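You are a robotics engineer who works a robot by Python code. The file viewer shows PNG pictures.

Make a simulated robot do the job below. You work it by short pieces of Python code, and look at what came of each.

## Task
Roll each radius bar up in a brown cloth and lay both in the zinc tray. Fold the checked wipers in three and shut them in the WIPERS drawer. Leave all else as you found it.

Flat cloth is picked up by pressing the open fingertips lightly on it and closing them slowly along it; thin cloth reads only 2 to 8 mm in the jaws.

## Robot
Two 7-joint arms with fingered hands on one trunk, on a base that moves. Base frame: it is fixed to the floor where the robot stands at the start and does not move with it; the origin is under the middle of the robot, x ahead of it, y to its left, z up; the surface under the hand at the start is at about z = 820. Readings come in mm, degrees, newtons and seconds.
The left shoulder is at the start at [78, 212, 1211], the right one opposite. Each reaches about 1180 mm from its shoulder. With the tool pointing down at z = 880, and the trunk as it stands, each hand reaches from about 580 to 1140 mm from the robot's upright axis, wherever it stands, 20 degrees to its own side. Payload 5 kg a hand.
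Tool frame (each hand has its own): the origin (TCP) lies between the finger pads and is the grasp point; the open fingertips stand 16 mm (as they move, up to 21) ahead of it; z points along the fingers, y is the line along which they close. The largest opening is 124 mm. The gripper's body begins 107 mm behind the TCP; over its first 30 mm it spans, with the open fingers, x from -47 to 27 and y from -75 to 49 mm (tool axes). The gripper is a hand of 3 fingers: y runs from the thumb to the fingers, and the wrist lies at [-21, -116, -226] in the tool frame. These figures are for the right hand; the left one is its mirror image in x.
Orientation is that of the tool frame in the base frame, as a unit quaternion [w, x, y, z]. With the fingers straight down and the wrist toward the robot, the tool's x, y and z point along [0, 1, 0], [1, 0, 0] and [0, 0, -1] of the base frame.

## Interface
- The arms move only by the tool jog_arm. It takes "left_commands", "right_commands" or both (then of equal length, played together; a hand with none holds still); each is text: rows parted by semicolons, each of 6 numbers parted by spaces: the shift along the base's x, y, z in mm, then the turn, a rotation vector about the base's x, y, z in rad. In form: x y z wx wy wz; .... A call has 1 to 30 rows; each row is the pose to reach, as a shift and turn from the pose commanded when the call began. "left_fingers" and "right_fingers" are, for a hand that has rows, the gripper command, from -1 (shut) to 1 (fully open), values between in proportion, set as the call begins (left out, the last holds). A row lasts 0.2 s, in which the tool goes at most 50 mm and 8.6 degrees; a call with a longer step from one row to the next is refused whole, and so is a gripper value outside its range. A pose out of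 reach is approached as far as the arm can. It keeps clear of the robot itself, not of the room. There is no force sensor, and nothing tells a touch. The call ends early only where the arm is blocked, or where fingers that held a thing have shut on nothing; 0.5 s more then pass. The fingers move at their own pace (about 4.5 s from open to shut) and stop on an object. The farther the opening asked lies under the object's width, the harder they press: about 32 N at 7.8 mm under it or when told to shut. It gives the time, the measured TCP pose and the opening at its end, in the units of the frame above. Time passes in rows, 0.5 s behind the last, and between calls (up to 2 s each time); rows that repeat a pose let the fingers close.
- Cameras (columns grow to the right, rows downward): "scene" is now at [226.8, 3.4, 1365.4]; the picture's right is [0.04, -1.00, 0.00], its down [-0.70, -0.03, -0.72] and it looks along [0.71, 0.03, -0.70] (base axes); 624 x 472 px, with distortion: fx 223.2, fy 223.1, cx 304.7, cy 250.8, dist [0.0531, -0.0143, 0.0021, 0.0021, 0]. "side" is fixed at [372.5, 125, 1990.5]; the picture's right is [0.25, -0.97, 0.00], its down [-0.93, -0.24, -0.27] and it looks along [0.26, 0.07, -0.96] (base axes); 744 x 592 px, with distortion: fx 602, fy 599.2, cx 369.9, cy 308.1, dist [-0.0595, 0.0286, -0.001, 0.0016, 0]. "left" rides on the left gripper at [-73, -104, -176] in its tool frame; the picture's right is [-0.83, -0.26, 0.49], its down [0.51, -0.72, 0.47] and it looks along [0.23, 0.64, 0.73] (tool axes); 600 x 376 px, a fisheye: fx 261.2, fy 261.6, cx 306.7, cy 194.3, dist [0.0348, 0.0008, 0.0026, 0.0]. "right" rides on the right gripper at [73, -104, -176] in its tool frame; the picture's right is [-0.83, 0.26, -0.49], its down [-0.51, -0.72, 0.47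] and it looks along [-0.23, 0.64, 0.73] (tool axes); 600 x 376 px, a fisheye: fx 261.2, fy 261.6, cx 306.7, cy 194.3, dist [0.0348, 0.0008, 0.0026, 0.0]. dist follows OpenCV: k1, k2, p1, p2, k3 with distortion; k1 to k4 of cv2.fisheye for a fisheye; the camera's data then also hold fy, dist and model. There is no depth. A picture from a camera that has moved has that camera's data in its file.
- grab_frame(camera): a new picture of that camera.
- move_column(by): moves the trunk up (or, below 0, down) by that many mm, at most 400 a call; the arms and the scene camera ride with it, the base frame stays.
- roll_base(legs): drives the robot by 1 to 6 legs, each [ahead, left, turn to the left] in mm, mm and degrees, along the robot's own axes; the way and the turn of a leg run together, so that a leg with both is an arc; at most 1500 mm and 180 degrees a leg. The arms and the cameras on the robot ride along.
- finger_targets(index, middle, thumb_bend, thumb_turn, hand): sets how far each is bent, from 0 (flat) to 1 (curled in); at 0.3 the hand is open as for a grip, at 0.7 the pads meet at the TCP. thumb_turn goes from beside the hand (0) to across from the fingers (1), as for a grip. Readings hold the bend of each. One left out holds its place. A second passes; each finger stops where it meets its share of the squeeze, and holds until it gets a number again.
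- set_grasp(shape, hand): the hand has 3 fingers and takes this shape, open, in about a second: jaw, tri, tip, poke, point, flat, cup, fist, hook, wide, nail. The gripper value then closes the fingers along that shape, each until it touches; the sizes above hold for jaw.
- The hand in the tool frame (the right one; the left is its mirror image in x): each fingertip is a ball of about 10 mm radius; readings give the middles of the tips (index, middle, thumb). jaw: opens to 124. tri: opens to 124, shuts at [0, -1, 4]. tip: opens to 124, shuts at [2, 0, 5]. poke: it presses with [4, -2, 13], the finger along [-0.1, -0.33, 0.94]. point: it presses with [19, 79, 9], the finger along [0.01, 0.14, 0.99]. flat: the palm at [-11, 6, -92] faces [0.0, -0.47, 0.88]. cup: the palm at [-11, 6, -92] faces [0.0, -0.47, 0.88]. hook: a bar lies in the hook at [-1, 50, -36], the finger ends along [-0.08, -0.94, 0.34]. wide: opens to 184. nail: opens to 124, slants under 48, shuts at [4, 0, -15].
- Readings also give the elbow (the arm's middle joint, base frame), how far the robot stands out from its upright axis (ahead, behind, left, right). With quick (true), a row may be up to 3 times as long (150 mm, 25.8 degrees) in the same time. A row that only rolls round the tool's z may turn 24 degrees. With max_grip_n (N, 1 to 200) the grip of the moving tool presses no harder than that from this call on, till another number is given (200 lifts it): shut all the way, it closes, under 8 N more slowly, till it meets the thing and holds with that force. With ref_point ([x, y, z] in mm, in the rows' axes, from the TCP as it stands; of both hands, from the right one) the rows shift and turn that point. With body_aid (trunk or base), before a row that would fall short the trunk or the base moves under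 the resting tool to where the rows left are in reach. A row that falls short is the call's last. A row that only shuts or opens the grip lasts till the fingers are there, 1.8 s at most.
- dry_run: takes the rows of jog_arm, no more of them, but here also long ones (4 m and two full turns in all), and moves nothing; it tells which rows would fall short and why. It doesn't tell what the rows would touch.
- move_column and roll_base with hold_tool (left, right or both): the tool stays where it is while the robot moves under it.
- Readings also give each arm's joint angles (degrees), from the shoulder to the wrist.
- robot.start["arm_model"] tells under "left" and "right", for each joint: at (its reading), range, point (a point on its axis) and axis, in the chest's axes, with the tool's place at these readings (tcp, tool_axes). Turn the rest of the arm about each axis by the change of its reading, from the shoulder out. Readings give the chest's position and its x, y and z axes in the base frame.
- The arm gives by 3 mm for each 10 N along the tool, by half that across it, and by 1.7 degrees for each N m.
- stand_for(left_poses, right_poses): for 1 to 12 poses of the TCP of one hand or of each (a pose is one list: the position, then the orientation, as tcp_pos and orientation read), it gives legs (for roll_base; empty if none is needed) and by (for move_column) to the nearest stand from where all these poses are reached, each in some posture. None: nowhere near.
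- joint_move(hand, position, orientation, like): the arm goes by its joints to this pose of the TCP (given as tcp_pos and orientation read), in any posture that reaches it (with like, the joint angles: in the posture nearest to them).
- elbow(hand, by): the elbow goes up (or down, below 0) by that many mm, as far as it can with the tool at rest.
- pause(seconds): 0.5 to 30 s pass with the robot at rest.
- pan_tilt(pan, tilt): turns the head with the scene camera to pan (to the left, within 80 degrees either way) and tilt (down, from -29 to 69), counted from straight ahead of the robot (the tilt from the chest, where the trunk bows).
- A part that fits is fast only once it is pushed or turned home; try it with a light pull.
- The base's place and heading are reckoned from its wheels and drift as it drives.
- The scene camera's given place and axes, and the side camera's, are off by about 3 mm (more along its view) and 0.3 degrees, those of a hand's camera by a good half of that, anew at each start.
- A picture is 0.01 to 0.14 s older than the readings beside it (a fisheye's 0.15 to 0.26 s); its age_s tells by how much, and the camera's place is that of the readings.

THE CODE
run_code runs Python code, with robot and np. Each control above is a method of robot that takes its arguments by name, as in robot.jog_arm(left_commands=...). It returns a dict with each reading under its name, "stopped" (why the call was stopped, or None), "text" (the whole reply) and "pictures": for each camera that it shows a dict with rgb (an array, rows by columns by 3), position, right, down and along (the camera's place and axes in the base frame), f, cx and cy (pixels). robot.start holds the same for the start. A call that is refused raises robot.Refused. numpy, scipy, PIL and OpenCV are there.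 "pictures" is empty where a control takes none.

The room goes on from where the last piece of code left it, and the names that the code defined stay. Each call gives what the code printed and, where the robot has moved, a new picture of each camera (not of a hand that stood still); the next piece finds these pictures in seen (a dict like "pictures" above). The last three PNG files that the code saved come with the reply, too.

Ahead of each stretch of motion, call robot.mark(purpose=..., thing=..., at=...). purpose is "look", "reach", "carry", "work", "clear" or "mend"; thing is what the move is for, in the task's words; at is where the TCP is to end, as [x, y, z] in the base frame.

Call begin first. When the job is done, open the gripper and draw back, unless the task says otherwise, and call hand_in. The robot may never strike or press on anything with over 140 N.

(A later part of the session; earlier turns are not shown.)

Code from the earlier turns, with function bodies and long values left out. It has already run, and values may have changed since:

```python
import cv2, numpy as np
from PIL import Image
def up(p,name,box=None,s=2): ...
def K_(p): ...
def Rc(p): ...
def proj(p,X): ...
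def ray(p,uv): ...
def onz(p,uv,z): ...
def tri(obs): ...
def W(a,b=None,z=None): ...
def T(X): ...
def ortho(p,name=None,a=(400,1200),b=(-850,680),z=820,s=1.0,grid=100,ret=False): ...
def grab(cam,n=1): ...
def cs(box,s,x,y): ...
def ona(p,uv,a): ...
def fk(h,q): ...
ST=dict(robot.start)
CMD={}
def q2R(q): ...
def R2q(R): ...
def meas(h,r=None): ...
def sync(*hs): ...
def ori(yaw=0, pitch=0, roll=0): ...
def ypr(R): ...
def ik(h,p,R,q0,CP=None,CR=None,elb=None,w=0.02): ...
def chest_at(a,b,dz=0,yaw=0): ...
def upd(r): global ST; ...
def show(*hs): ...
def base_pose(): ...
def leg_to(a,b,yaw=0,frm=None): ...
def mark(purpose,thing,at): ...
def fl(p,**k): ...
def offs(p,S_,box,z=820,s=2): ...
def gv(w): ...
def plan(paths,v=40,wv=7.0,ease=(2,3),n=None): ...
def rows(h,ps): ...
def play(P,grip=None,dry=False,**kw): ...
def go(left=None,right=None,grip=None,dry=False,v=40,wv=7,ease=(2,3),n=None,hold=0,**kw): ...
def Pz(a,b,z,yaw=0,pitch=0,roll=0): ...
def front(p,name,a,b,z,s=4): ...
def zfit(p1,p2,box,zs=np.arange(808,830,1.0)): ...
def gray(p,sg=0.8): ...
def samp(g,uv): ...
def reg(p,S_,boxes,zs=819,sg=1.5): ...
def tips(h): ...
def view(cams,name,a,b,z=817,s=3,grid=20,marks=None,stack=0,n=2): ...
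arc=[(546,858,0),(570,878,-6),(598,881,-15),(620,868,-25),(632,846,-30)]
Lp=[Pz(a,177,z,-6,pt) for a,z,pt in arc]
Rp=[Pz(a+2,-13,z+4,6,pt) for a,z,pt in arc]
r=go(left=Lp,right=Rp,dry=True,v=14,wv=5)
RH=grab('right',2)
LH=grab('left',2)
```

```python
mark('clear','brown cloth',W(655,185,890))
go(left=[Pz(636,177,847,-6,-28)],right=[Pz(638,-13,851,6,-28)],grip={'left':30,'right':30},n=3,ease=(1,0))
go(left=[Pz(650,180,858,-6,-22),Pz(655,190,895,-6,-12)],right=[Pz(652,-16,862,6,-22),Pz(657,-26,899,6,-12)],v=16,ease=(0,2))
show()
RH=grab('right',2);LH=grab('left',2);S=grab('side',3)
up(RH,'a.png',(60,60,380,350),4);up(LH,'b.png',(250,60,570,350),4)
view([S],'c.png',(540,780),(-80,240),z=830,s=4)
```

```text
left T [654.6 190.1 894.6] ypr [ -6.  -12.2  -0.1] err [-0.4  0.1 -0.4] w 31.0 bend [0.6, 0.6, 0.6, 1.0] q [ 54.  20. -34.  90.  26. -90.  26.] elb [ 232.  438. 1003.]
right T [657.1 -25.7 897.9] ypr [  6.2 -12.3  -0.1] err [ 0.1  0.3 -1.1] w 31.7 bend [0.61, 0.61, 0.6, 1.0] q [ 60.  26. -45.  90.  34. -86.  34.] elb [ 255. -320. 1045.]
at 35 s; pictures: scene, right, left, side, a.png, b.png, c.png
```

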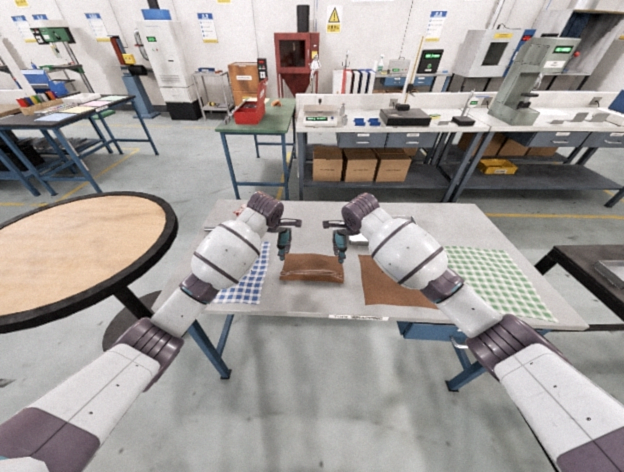

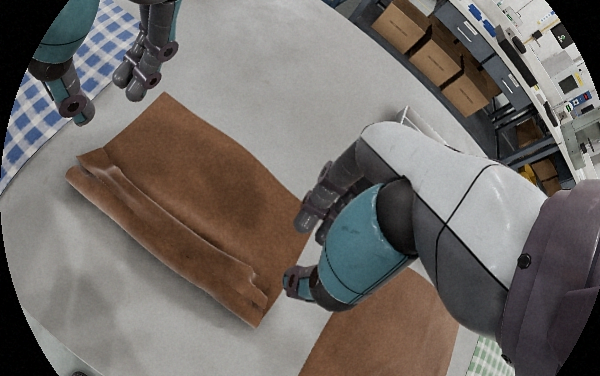

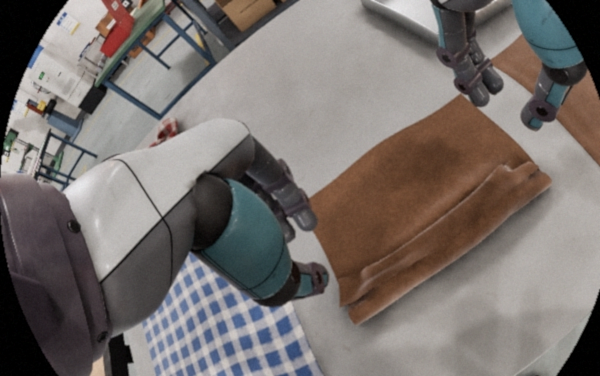

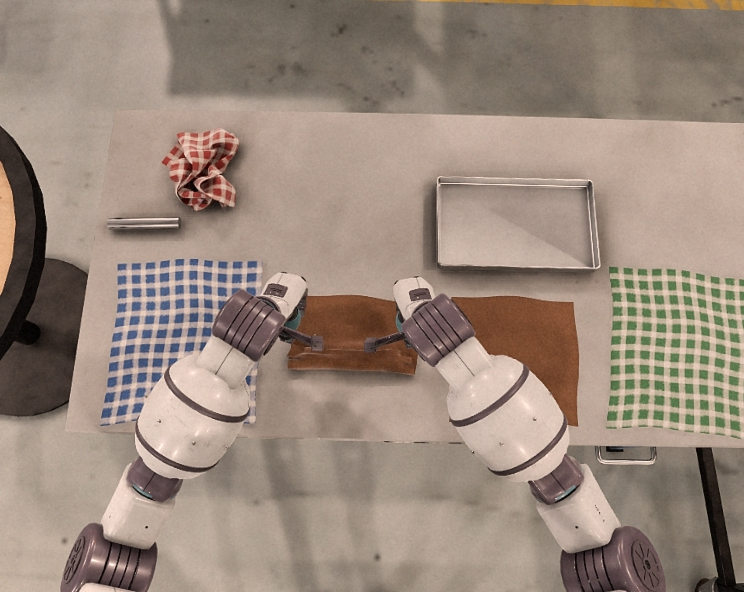

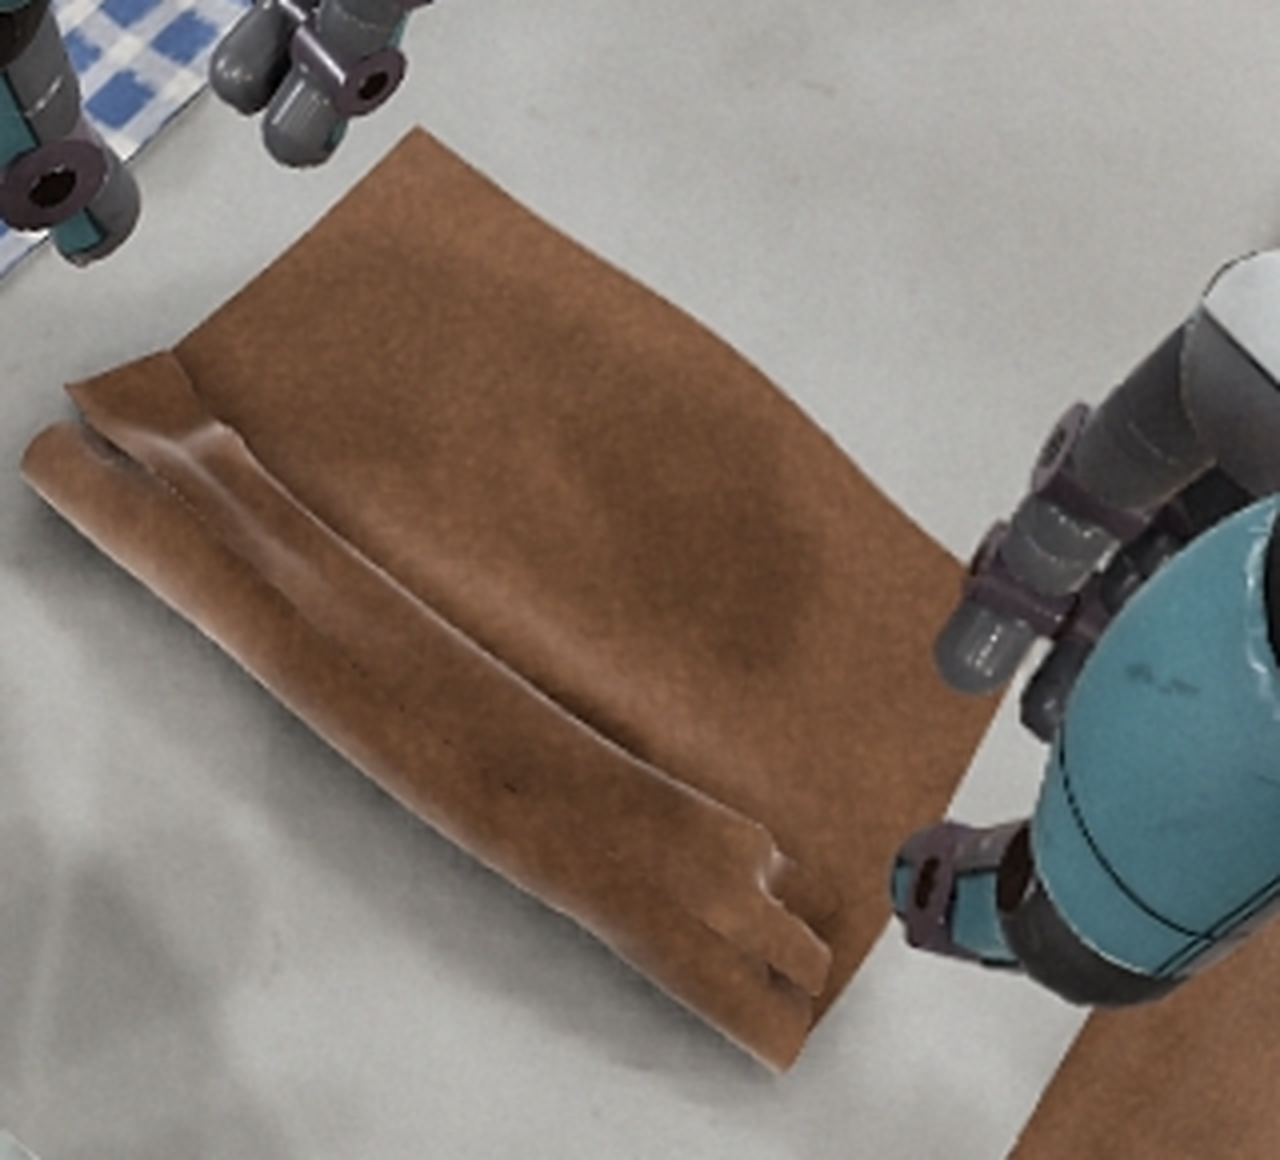

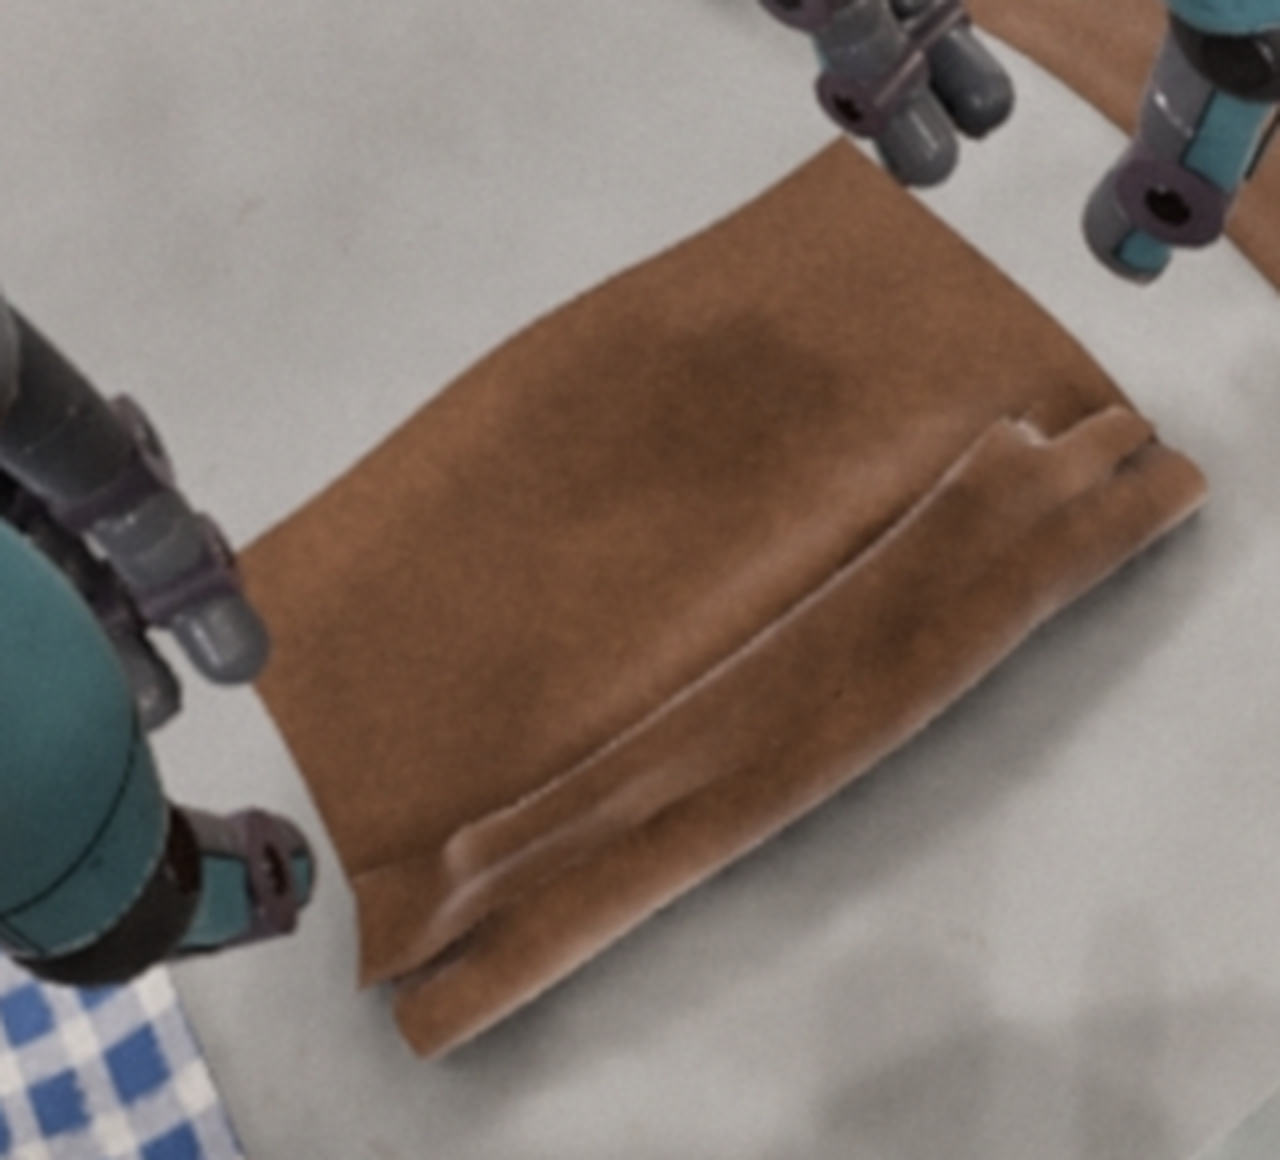

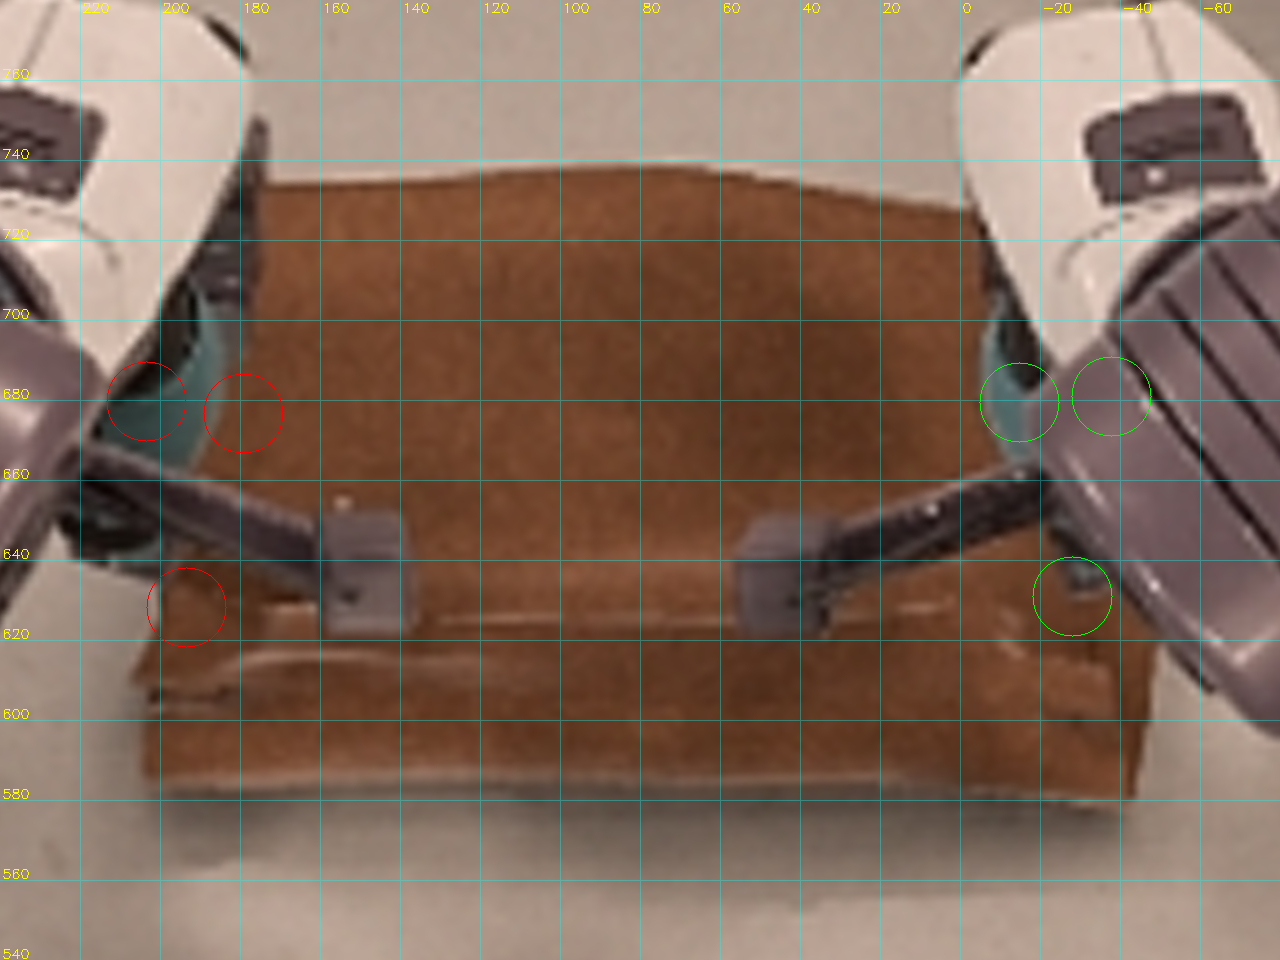

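```python
for nm,r_,l_ in [('pinchL',(220,425),(465,835)),('pinchR',(765,825),(1005,420)),('backL',(22,467),(425,1055)),('backR',(787,1072),(1207,490)),('farL',(420,127),(240,555)),('cornL',(66,385),(360,988))]:
    X,e=tri([(RH,cs((60,60),4,*r_)),(LH,cs((250,60),4,*l_))]);print(nm,T(X),e)
mark('reach','brown cloth',W(490,80,830))
r=upd(robot.set_grasp(shape='flat',hand='left')); print(r['text'])
RH=grab('right',2);LH=grab('left',2)
up(RH,'a.png',(0,0,320,200),4);up(LH,'b.png',(0,0,600,376),2)
```

```text
pinchL [624.8 167.4 834.3] [array([-1.1,  1.5]), array([-1.1, -1.5])]
pinchR [626.9  -4.1 834.4] [array([-1.6,  2.5]), array([-1.8, -2.3])]
backL [583.  204.4 831.7] [array([-0.8,  1.1]), array([-0.8, -1.1])]
backR [577.8 -47.1 814.2] [array([-0.8,  1.5]), array([-1.2, -1.3])]
farL [708.6 173.5 865.5] [array([-1.5,  2.1]), array([-1.6, -2.1])]
cornL [605.7 209.8 834. ] [array([-0.9,  1.2]), array([-0.9, -1.2])]
time_s: 35.5
left_tcp_pos: [595.5, 332.4, 895.0]
left_orientation: [-0.07, 0.658, 0.745, -0.08]
left_gripper_width: 119.0
left_shape: flat
left_bend: [0.04, 0.02, 0.33, 0.1]
left_fingertips: [[-16.1, 112.8, -23.5], [15.1, 126.4, -19.5], [-59.5, 65.2, -57.5]]
left_joint angles: [53.7, 20.3, -33.9, 90.4, 26.6, -89.5, 26.4]
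left_elbow: [128.0, 479.0, 1002.9]
right_tcp_pos: [645.4, 122.5, 898.1]
right_orientation: [-0.061, 0.576, 0.811, -0.089]
right_gripper_width: 31.7
right_shape: jaw
right_bend: [0.61, 0.61, 0.6, 1.0]
right_fingertips: [[8.4, 24.8, 4.3], [-14.8, 23.8, 3.9], [0.3, -26.3, 2.6]]
right_joint angles: [59.9, 26.0, -45.2, 90.1, 34.2, -85.6, 33.9]
right_elbow: [319.2, -255.0, 1045.0]
trunk travel left (down, up): [-525.0, 38.0]
robot x, y, heading: [-124.0, 53.1, 13.0]
stands out: [910.0, 260.0, 450.0, 500.0]
chest position: [-108.8, 55.7, 1346.8]
chest axes: [[0.9399, 0.2174, -0.2633], [-0.2253, 0.9743, 0.0], [0.2565, 0.0593, 0.9647]]
head pan, tilt: [2.3, 44.3]
at 36 s; pictures: scene, left, side, a.png, b.png
```

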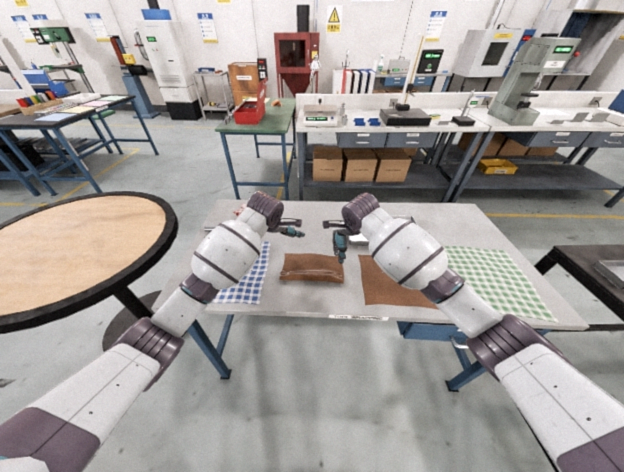

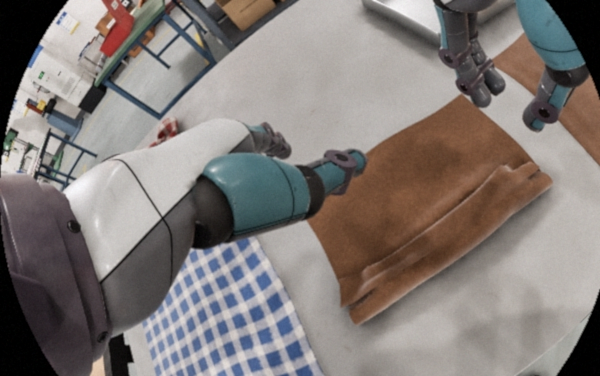

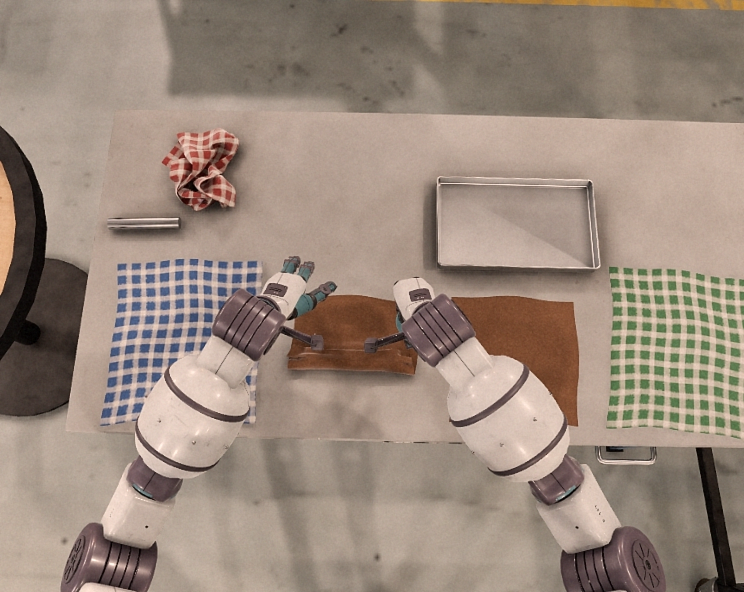

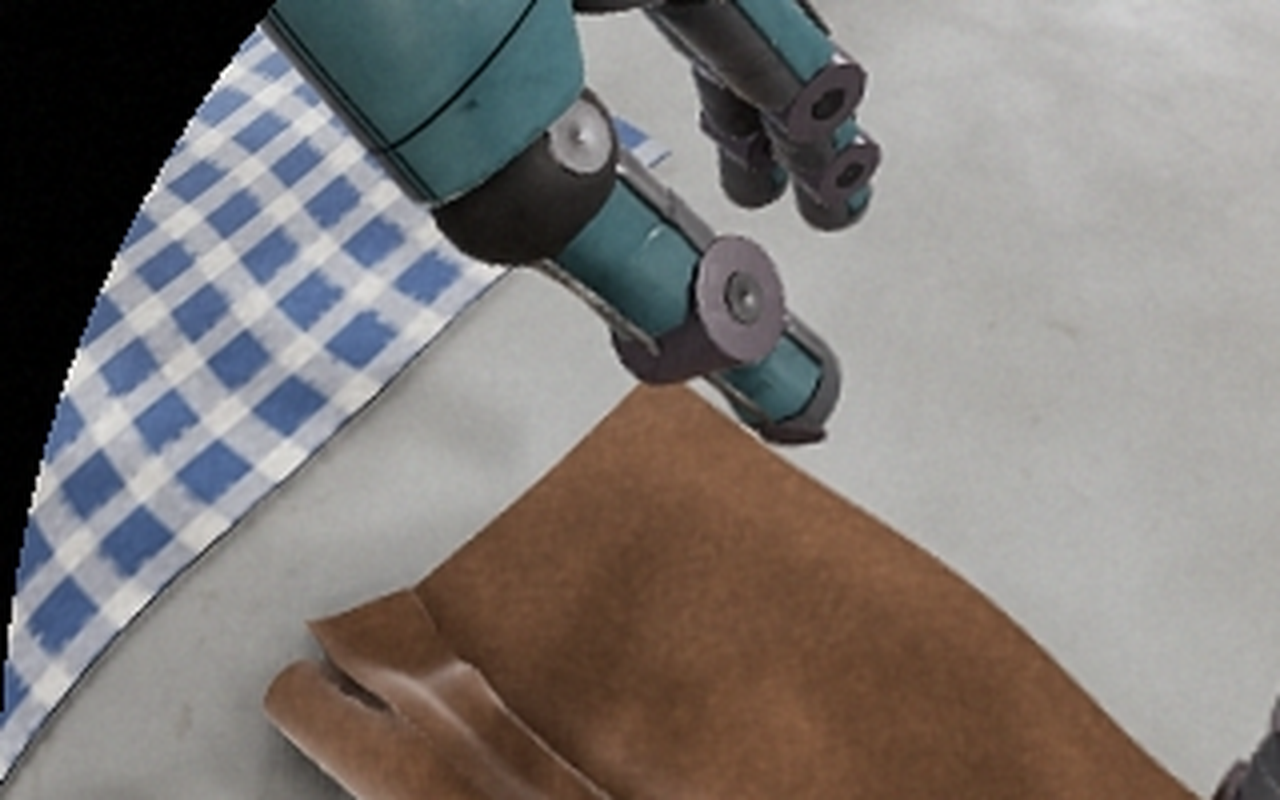

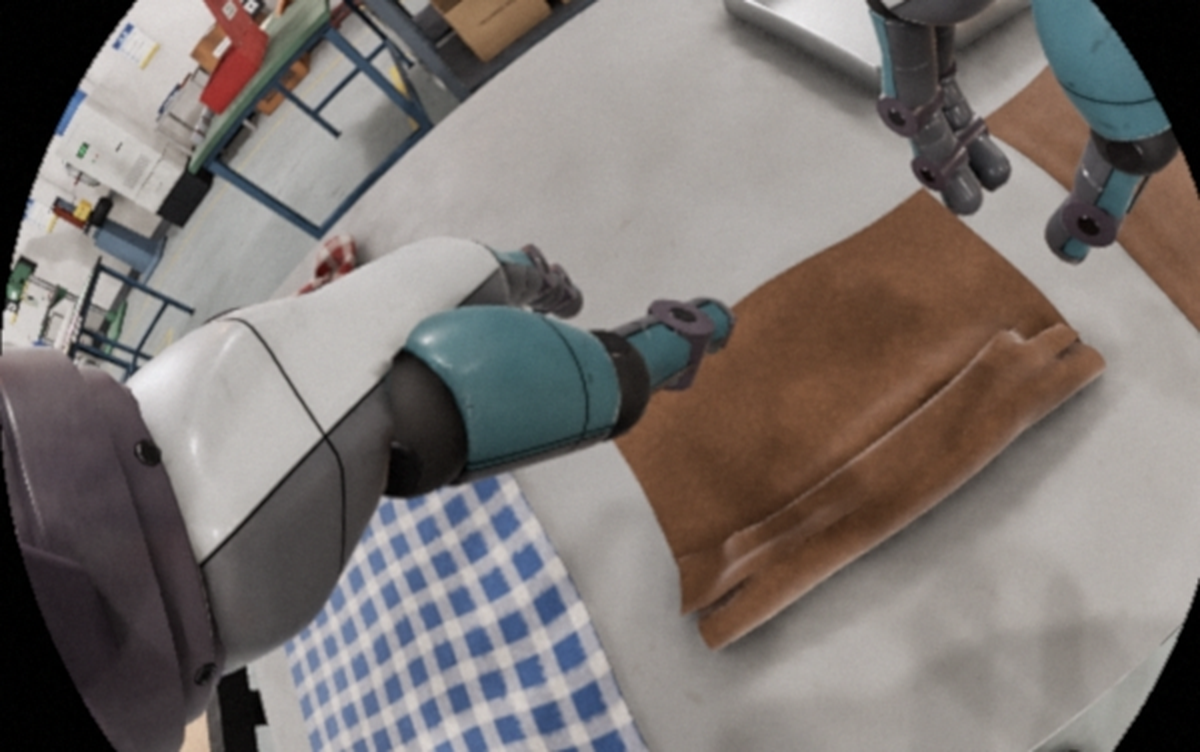

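```python
mark('reach','radius bar in brown cloth',W(515,81,800))
Lp=[Pz(590,145,858,-3,8),Pz(515,81,800,0,28)]
Rp=[Pz(650,-80,895,28,12),Pz(640,-120,868,50,35)]
r=go(left=Lp,right=Rp,dry=True)
if 'every row' in r['text']: go(left=Lp,right=Rp,grip={'right':56})
show(); print(ST['left_fingertips'],T(tips('left')))
RH=grab('right',3);LH=grab('left',2)
up(RH,'a.png',(0,0,400,300),3.5)
```

```text
DRY 12 every row is in reach
left fingertips at the last pose, as now bent (base frame): [[573.0, 199.0, 874.0], [580.0, 232.0, 877.0], [527.0, 144.0, 881.0]]
right fingertips at the last pose, as now bent (base frame): [[654.0, 51.0, 878.0], [674.0, 40.0, 878.0], [641.0, 9.0, 850.0]]
left T [514.4  80.9 800.1] ypr [-0.1 27.6 -0.2] err [-0.6 -0.1  0.1] w 0.0 bend [0.0, 0.0, 0.71, 0.0] q [ 22.  19. -44. 111. -32. -60.  57.] elb [  5. 422. 887.]
right T [ 639.9 -119.8  867.5] ypr [49.6 34.8 -0.1] err [-0.1  0.2 -0.5] w 55.0 bend [0.52, 0.52, 0.53, 1.0] q [ 39.  44. -34.  89. 106. -30. -62.] elb [  96. -453. 1027.]
[[-16.1, 118.3, -29.4], [14.8, 130.7, -24.9], [-49.6, 69.4, -57.4]] [[605.5  64.9 881.1]
 [618.6  95.8 882.7]
 [549.2  31.5 883.3]]
at 39 s; pictures: scene, right, left, side, a.png
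```

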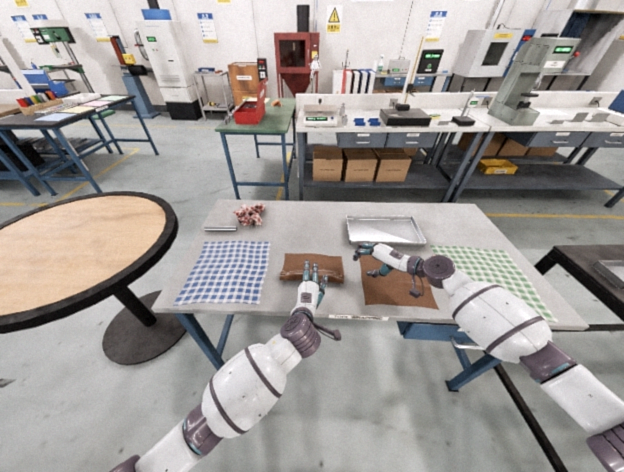

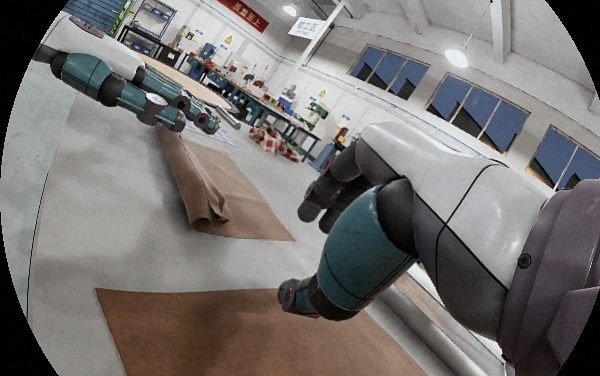

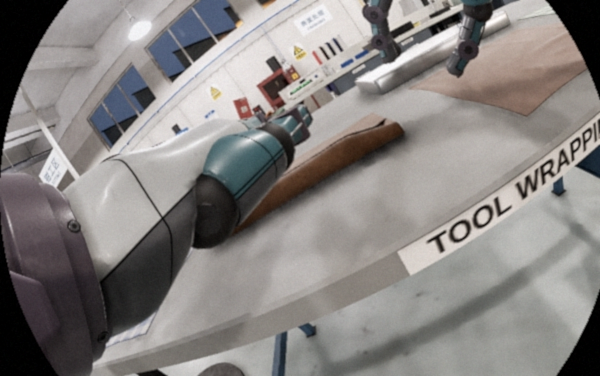

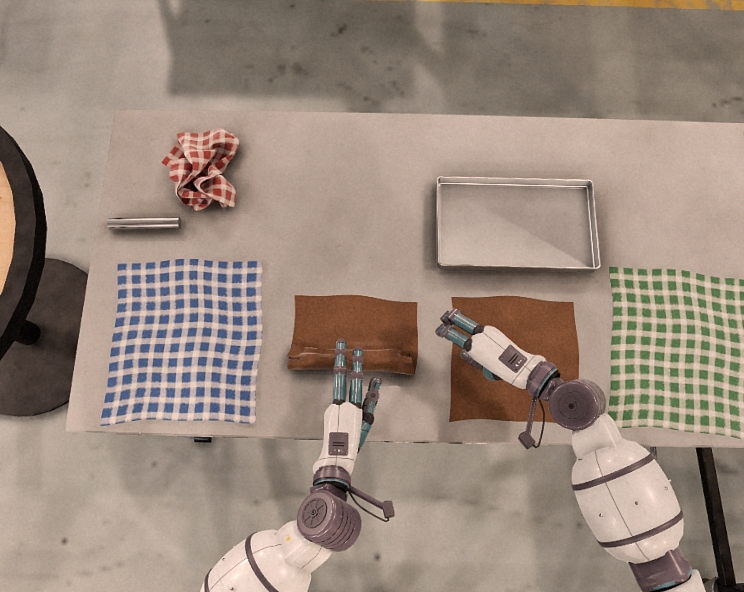

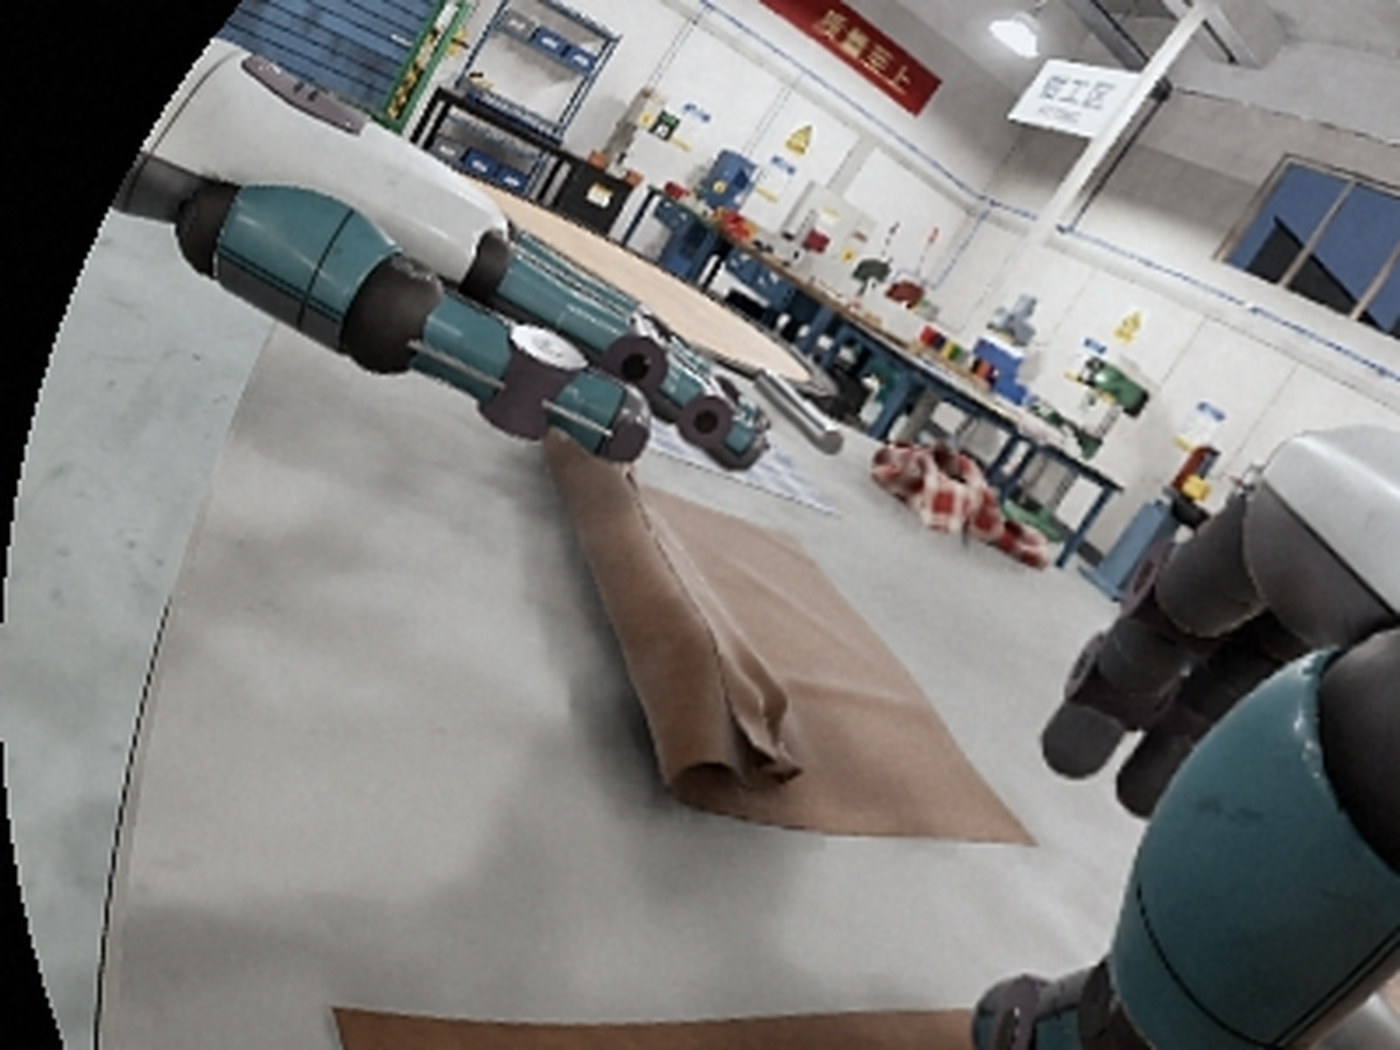

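```python
def sidev(p,name,b,a,z,s=5,grid=10,marks=None):
    A=np.arange(a[0],a[1],1/s);Zs=np.arange(z[1],z[0],-1/s);AA,ZZ=np.meshgrid(A,Zs)
    uv=proj(p,W(np.stack([AA.ravel(),np.full(AA.size,b),ZZ.ravel()],1))).astype(np.float32)
    im=cv2.remap(p['rgb'],uv[:,0].reshape(AA.shape),uv[:,1].reshape(AA.shape),cv2.INTER_CUBIC);ov=im.copy()
    for x in np.arange(np.ceil(a[0]/grid/2)*grid*2,a[1],grid*2): c=int((x-a[0])*s);cv2.line(ov,(c,0),(c,im.shape[0]),(0,255,255),1);cv2.putText(ov,str(int(x)),(c+2,12),0,.45,(255,255,0),1)
    for x in np.arange(np.ceil(z[0]/grid)*grid,z[1],grid): r_=int((z[1]-x)*s);cv2.line(ov,(0,r_),(im.shape[1],r_),(0,255,255),1);cv2.putText(ov,str(int(x)),(2,r_-2),0,.45,(255,255,0),1)
    im=cv2.addWeighted(ov,.5,im,.5,0)
    for m in (marks if marks is not None else []): cv2.circle(im,(int((m[0]-a[0])*s),int((z[1]-m[2])*s)),int(10*s),(255,0,0),1)
    if name: Image.fromarray(im).save(name)
    return im
tp=T(tips('left'))
Image.fromarray(np.vstack([sidev(RH,None,65,(380,660),(840,930),marks=tp[:1]),sidev(RH,None,36,(380,660),(840,930),marks=tp[2:])])).save('a.png')
S=grab('side',3)
view([S],'b.png',(380,680),(-20,160),z=883,s=4)
view([S],'c.png',(540,780),(-80,240),z=835,s=4)
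```

```text
at 39 s; pictures: a.png, b.png, c.png
```

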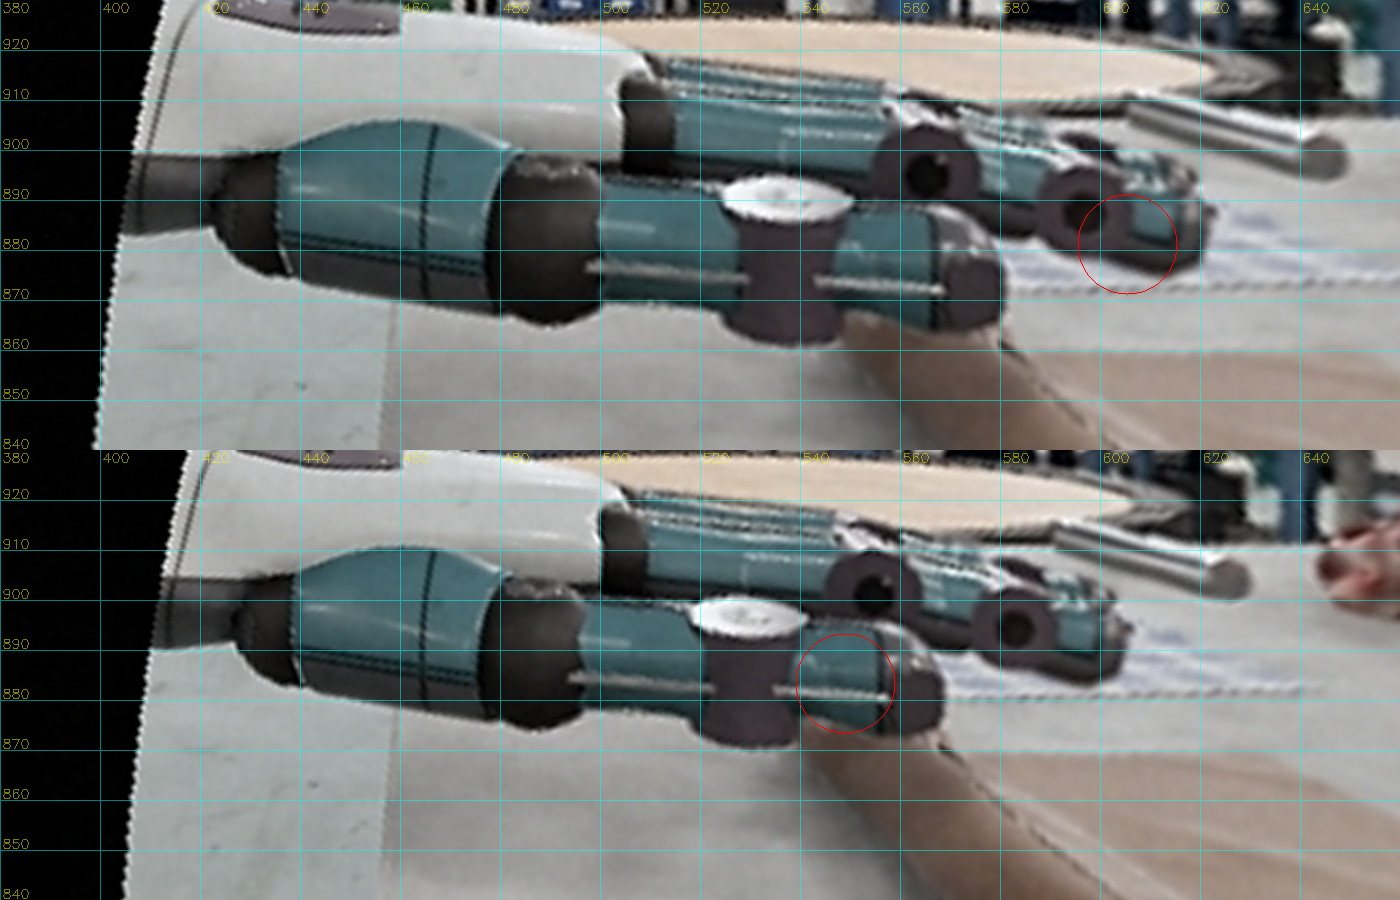

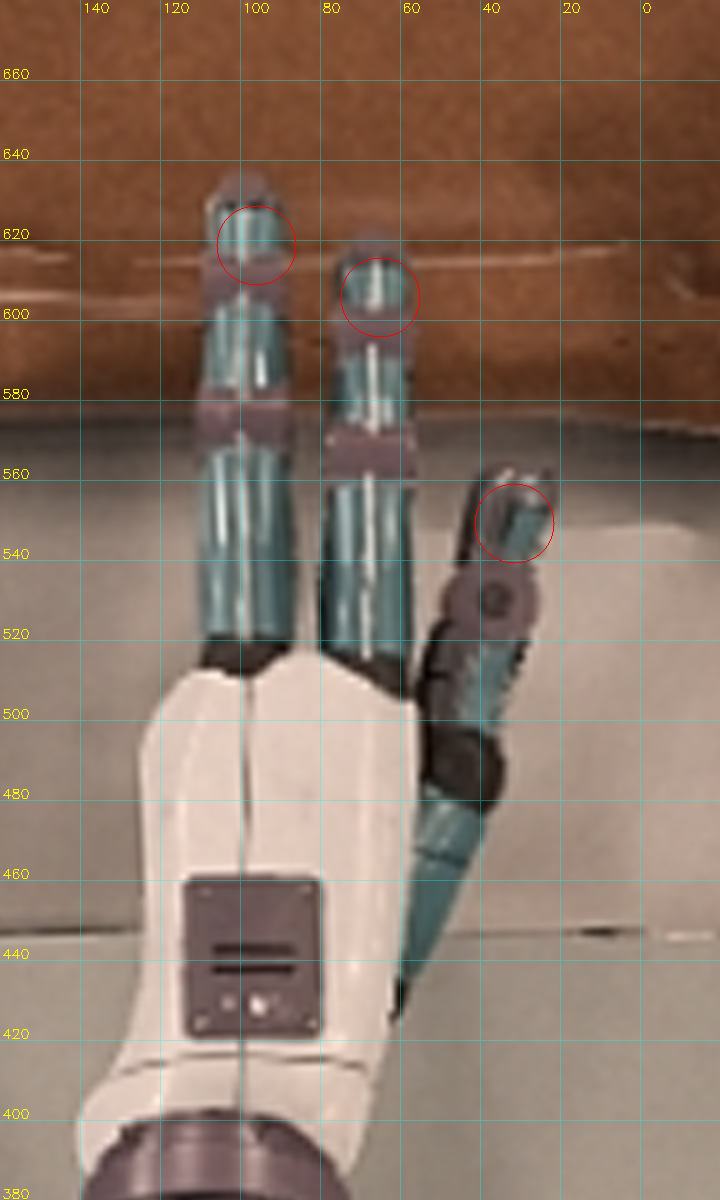

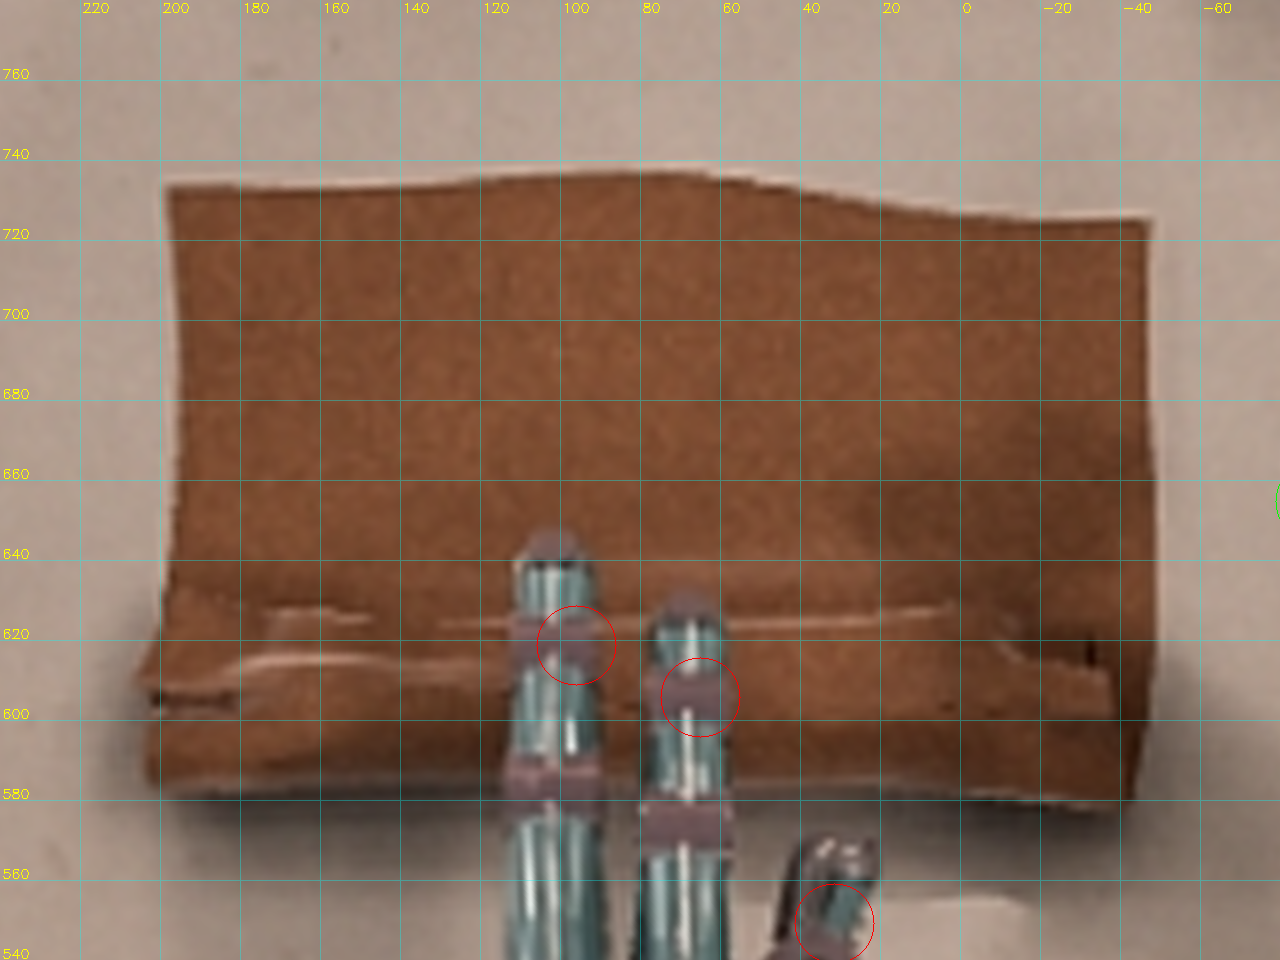

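```python
p_,R_=meas('left')
def totool(P_): return (W(np.array(P_,float))-p_)@R_
MID=totool([(618.6,95.8,882.7),(603,96,886.5),(568,96,894),(508,96,902)])
IDX=totool([(605.5,65,881),(590,65,885),(559,66,891),(503,67,899)])
THB=totool([(549,31.5,883),(523,35,880),(482,42,884),(432,60,890)])
FLG=totool([(400,100,915),(307,102,945)])
RF=ori(0,30,-20)
def from_tip(a,b,z,R=RF,tip=MID[0]): return (W(a,b,z)-R@tip,R)
p,R=from_tip(602,80,853)
for nm,X in(('mid',MID),('idx',IDX),('thb',THB),('flg',FLG)): print(nm,T(X@R.T+p))
mark('reach','radius bar in brown cloth',from_tip(602,80,850)[0])
Lp=[from_tip(604,81,866),from_tip(602,80,849)]
r=go(left=Lp,dry=True)
if 'every row' in r['text']: go(left=Lp,v=12,ease=(1,2))
show('left'); print(T(tips('left')))
RH=grab('right',2);up(RH,'a.png',(20,20,340,260),4)
```

```text
mid [[602.   80.  853. ]
 [586.3  81.2 855.9]
 [551.   83.2 861.6]
 [490.7  85.  866.8]]
idx [[589.   50.2 861.4]
 [573.4  51.4 864.5]
 [542.2  53.9 868.6]
 [485.9  56.6 873.7]]
thb [[532.5  18.5 872.4]
 [506.7  20.4 867.4]
 [465.5  27.7 867.3]
 [415.3  45.9 864.9]]
flg [[382.2  91.5 873.6]
 [288.1 102.1 897.5]]
DRY 6 every row is in reach
left fingertips at the last pose, as now bent (base frame): [[563.0, 182.0, 858.0], [569.0, 213.0, 848.0], [514.0, 137.0, 869.0]]
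left T [501.5  36.2 772.4] ypr [ -0.1  29.9 -20. ] err [ 0.2 -0.1 -0. ] w 0.0 bend [0.0, 0.0, 0.71, 0.0] q [ 16.  16. -40. 107. -36. -44.  75.] elb [-43. 397. 875.]
[[589.4  49.9 857.3]
 [602.5  79.6 848.9]
 [533.   18.5 868.7]]
at 40 s; pictures: scene, left, side, a.png
```

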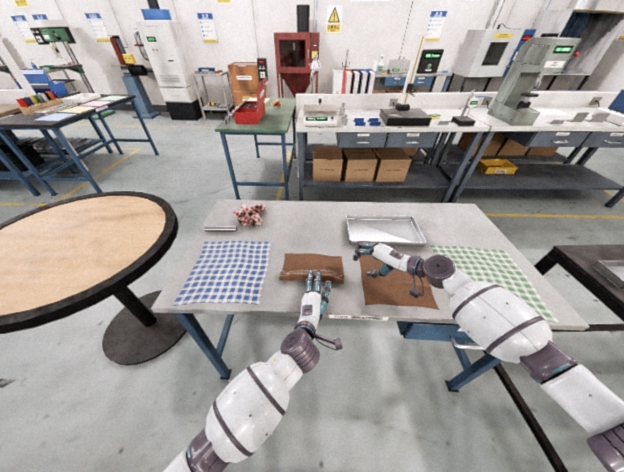

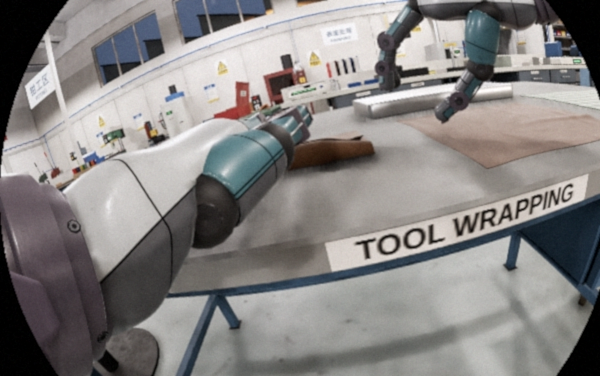

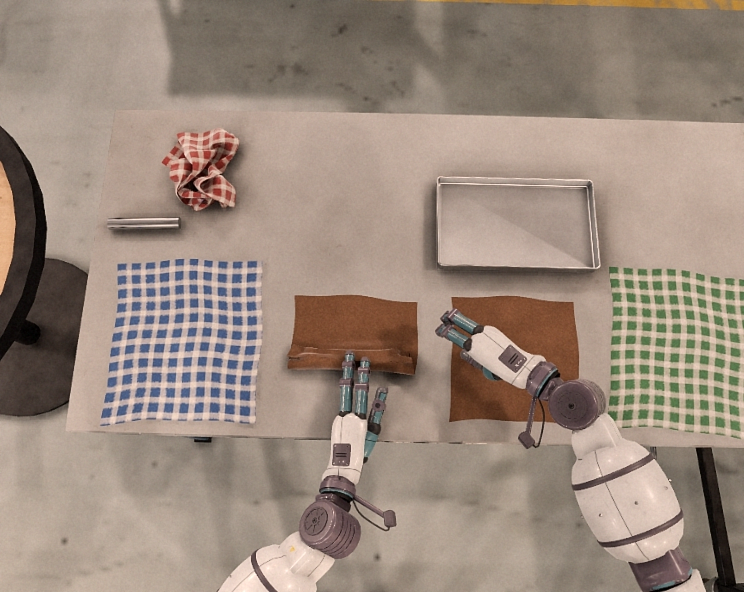

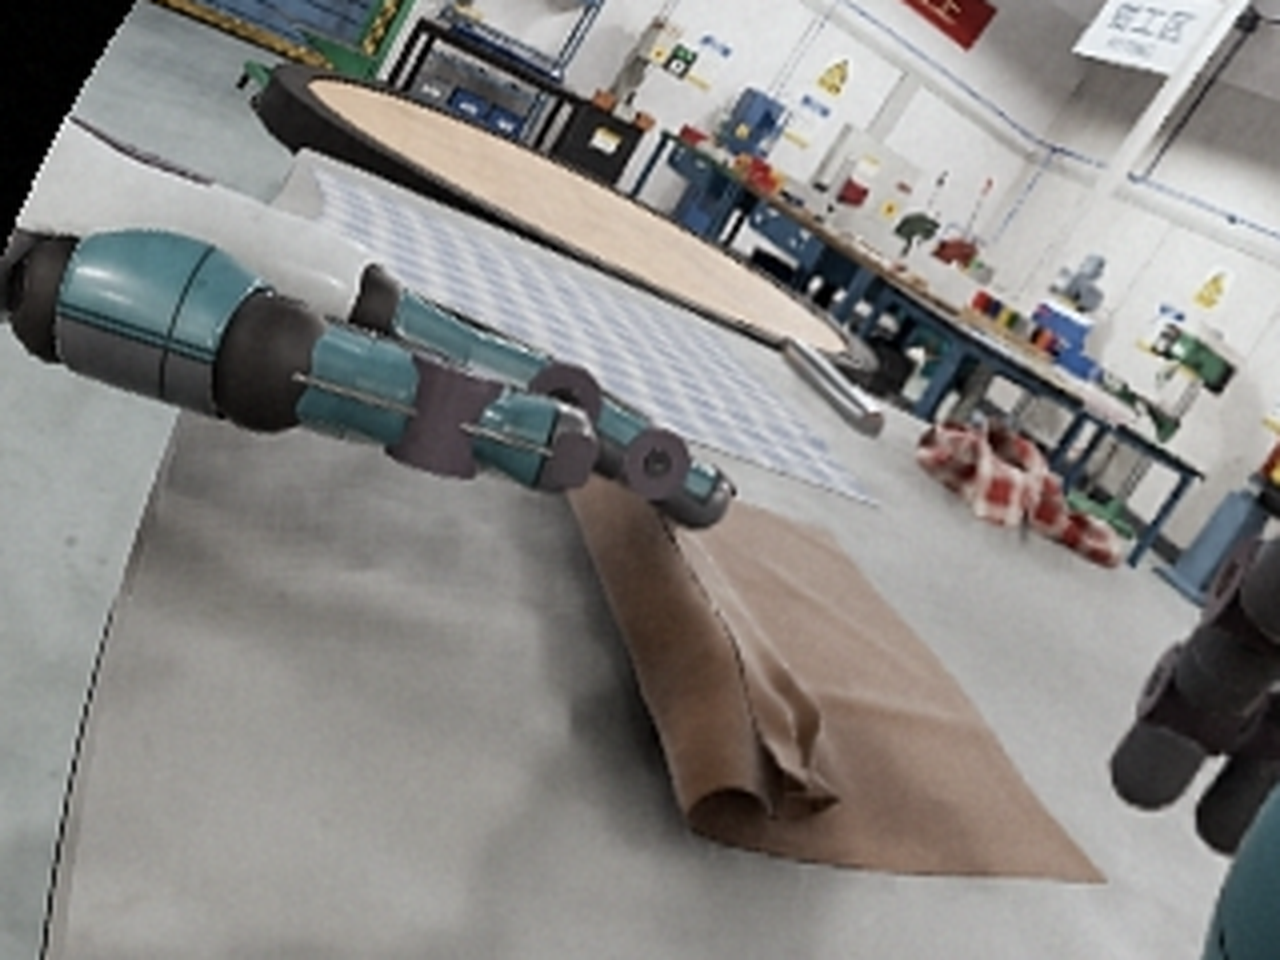

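```python
def tiperr(h='left',tip=None):
    tip=MID[0] if tip is None else tip
    p,R=meas(h); return T(p+R@tip),T(p+R@tip-CMD[h][0]-CMD[h][1]@tip)
mark('work','radius bar in brown cloth',from_tip(740,80,834)[0])
go(left=[from_tip(602,80,844)],n=2)
show('left'); print(tiperr())
RH=grab('right',2);sidev(RH,'a.png',80,(500,700),(800,900),s=6)
```

```text
left T [501.3  36.2 767.7] ypr [ -0.2  30.1 -19.9] err [-0.  -0.2  0.3] w 0.0 bend [0.0, 0.0, 0.71, 0.0] q [ 16.  15. -40. 106. -37. -43.  75.] elb [-45. 395. 874.]
(array([601.9,  79.4, 844.6]), array([-0.1, -0.6,  0.6]))
at 41 s; pictures: scene, left, side, a.png
```

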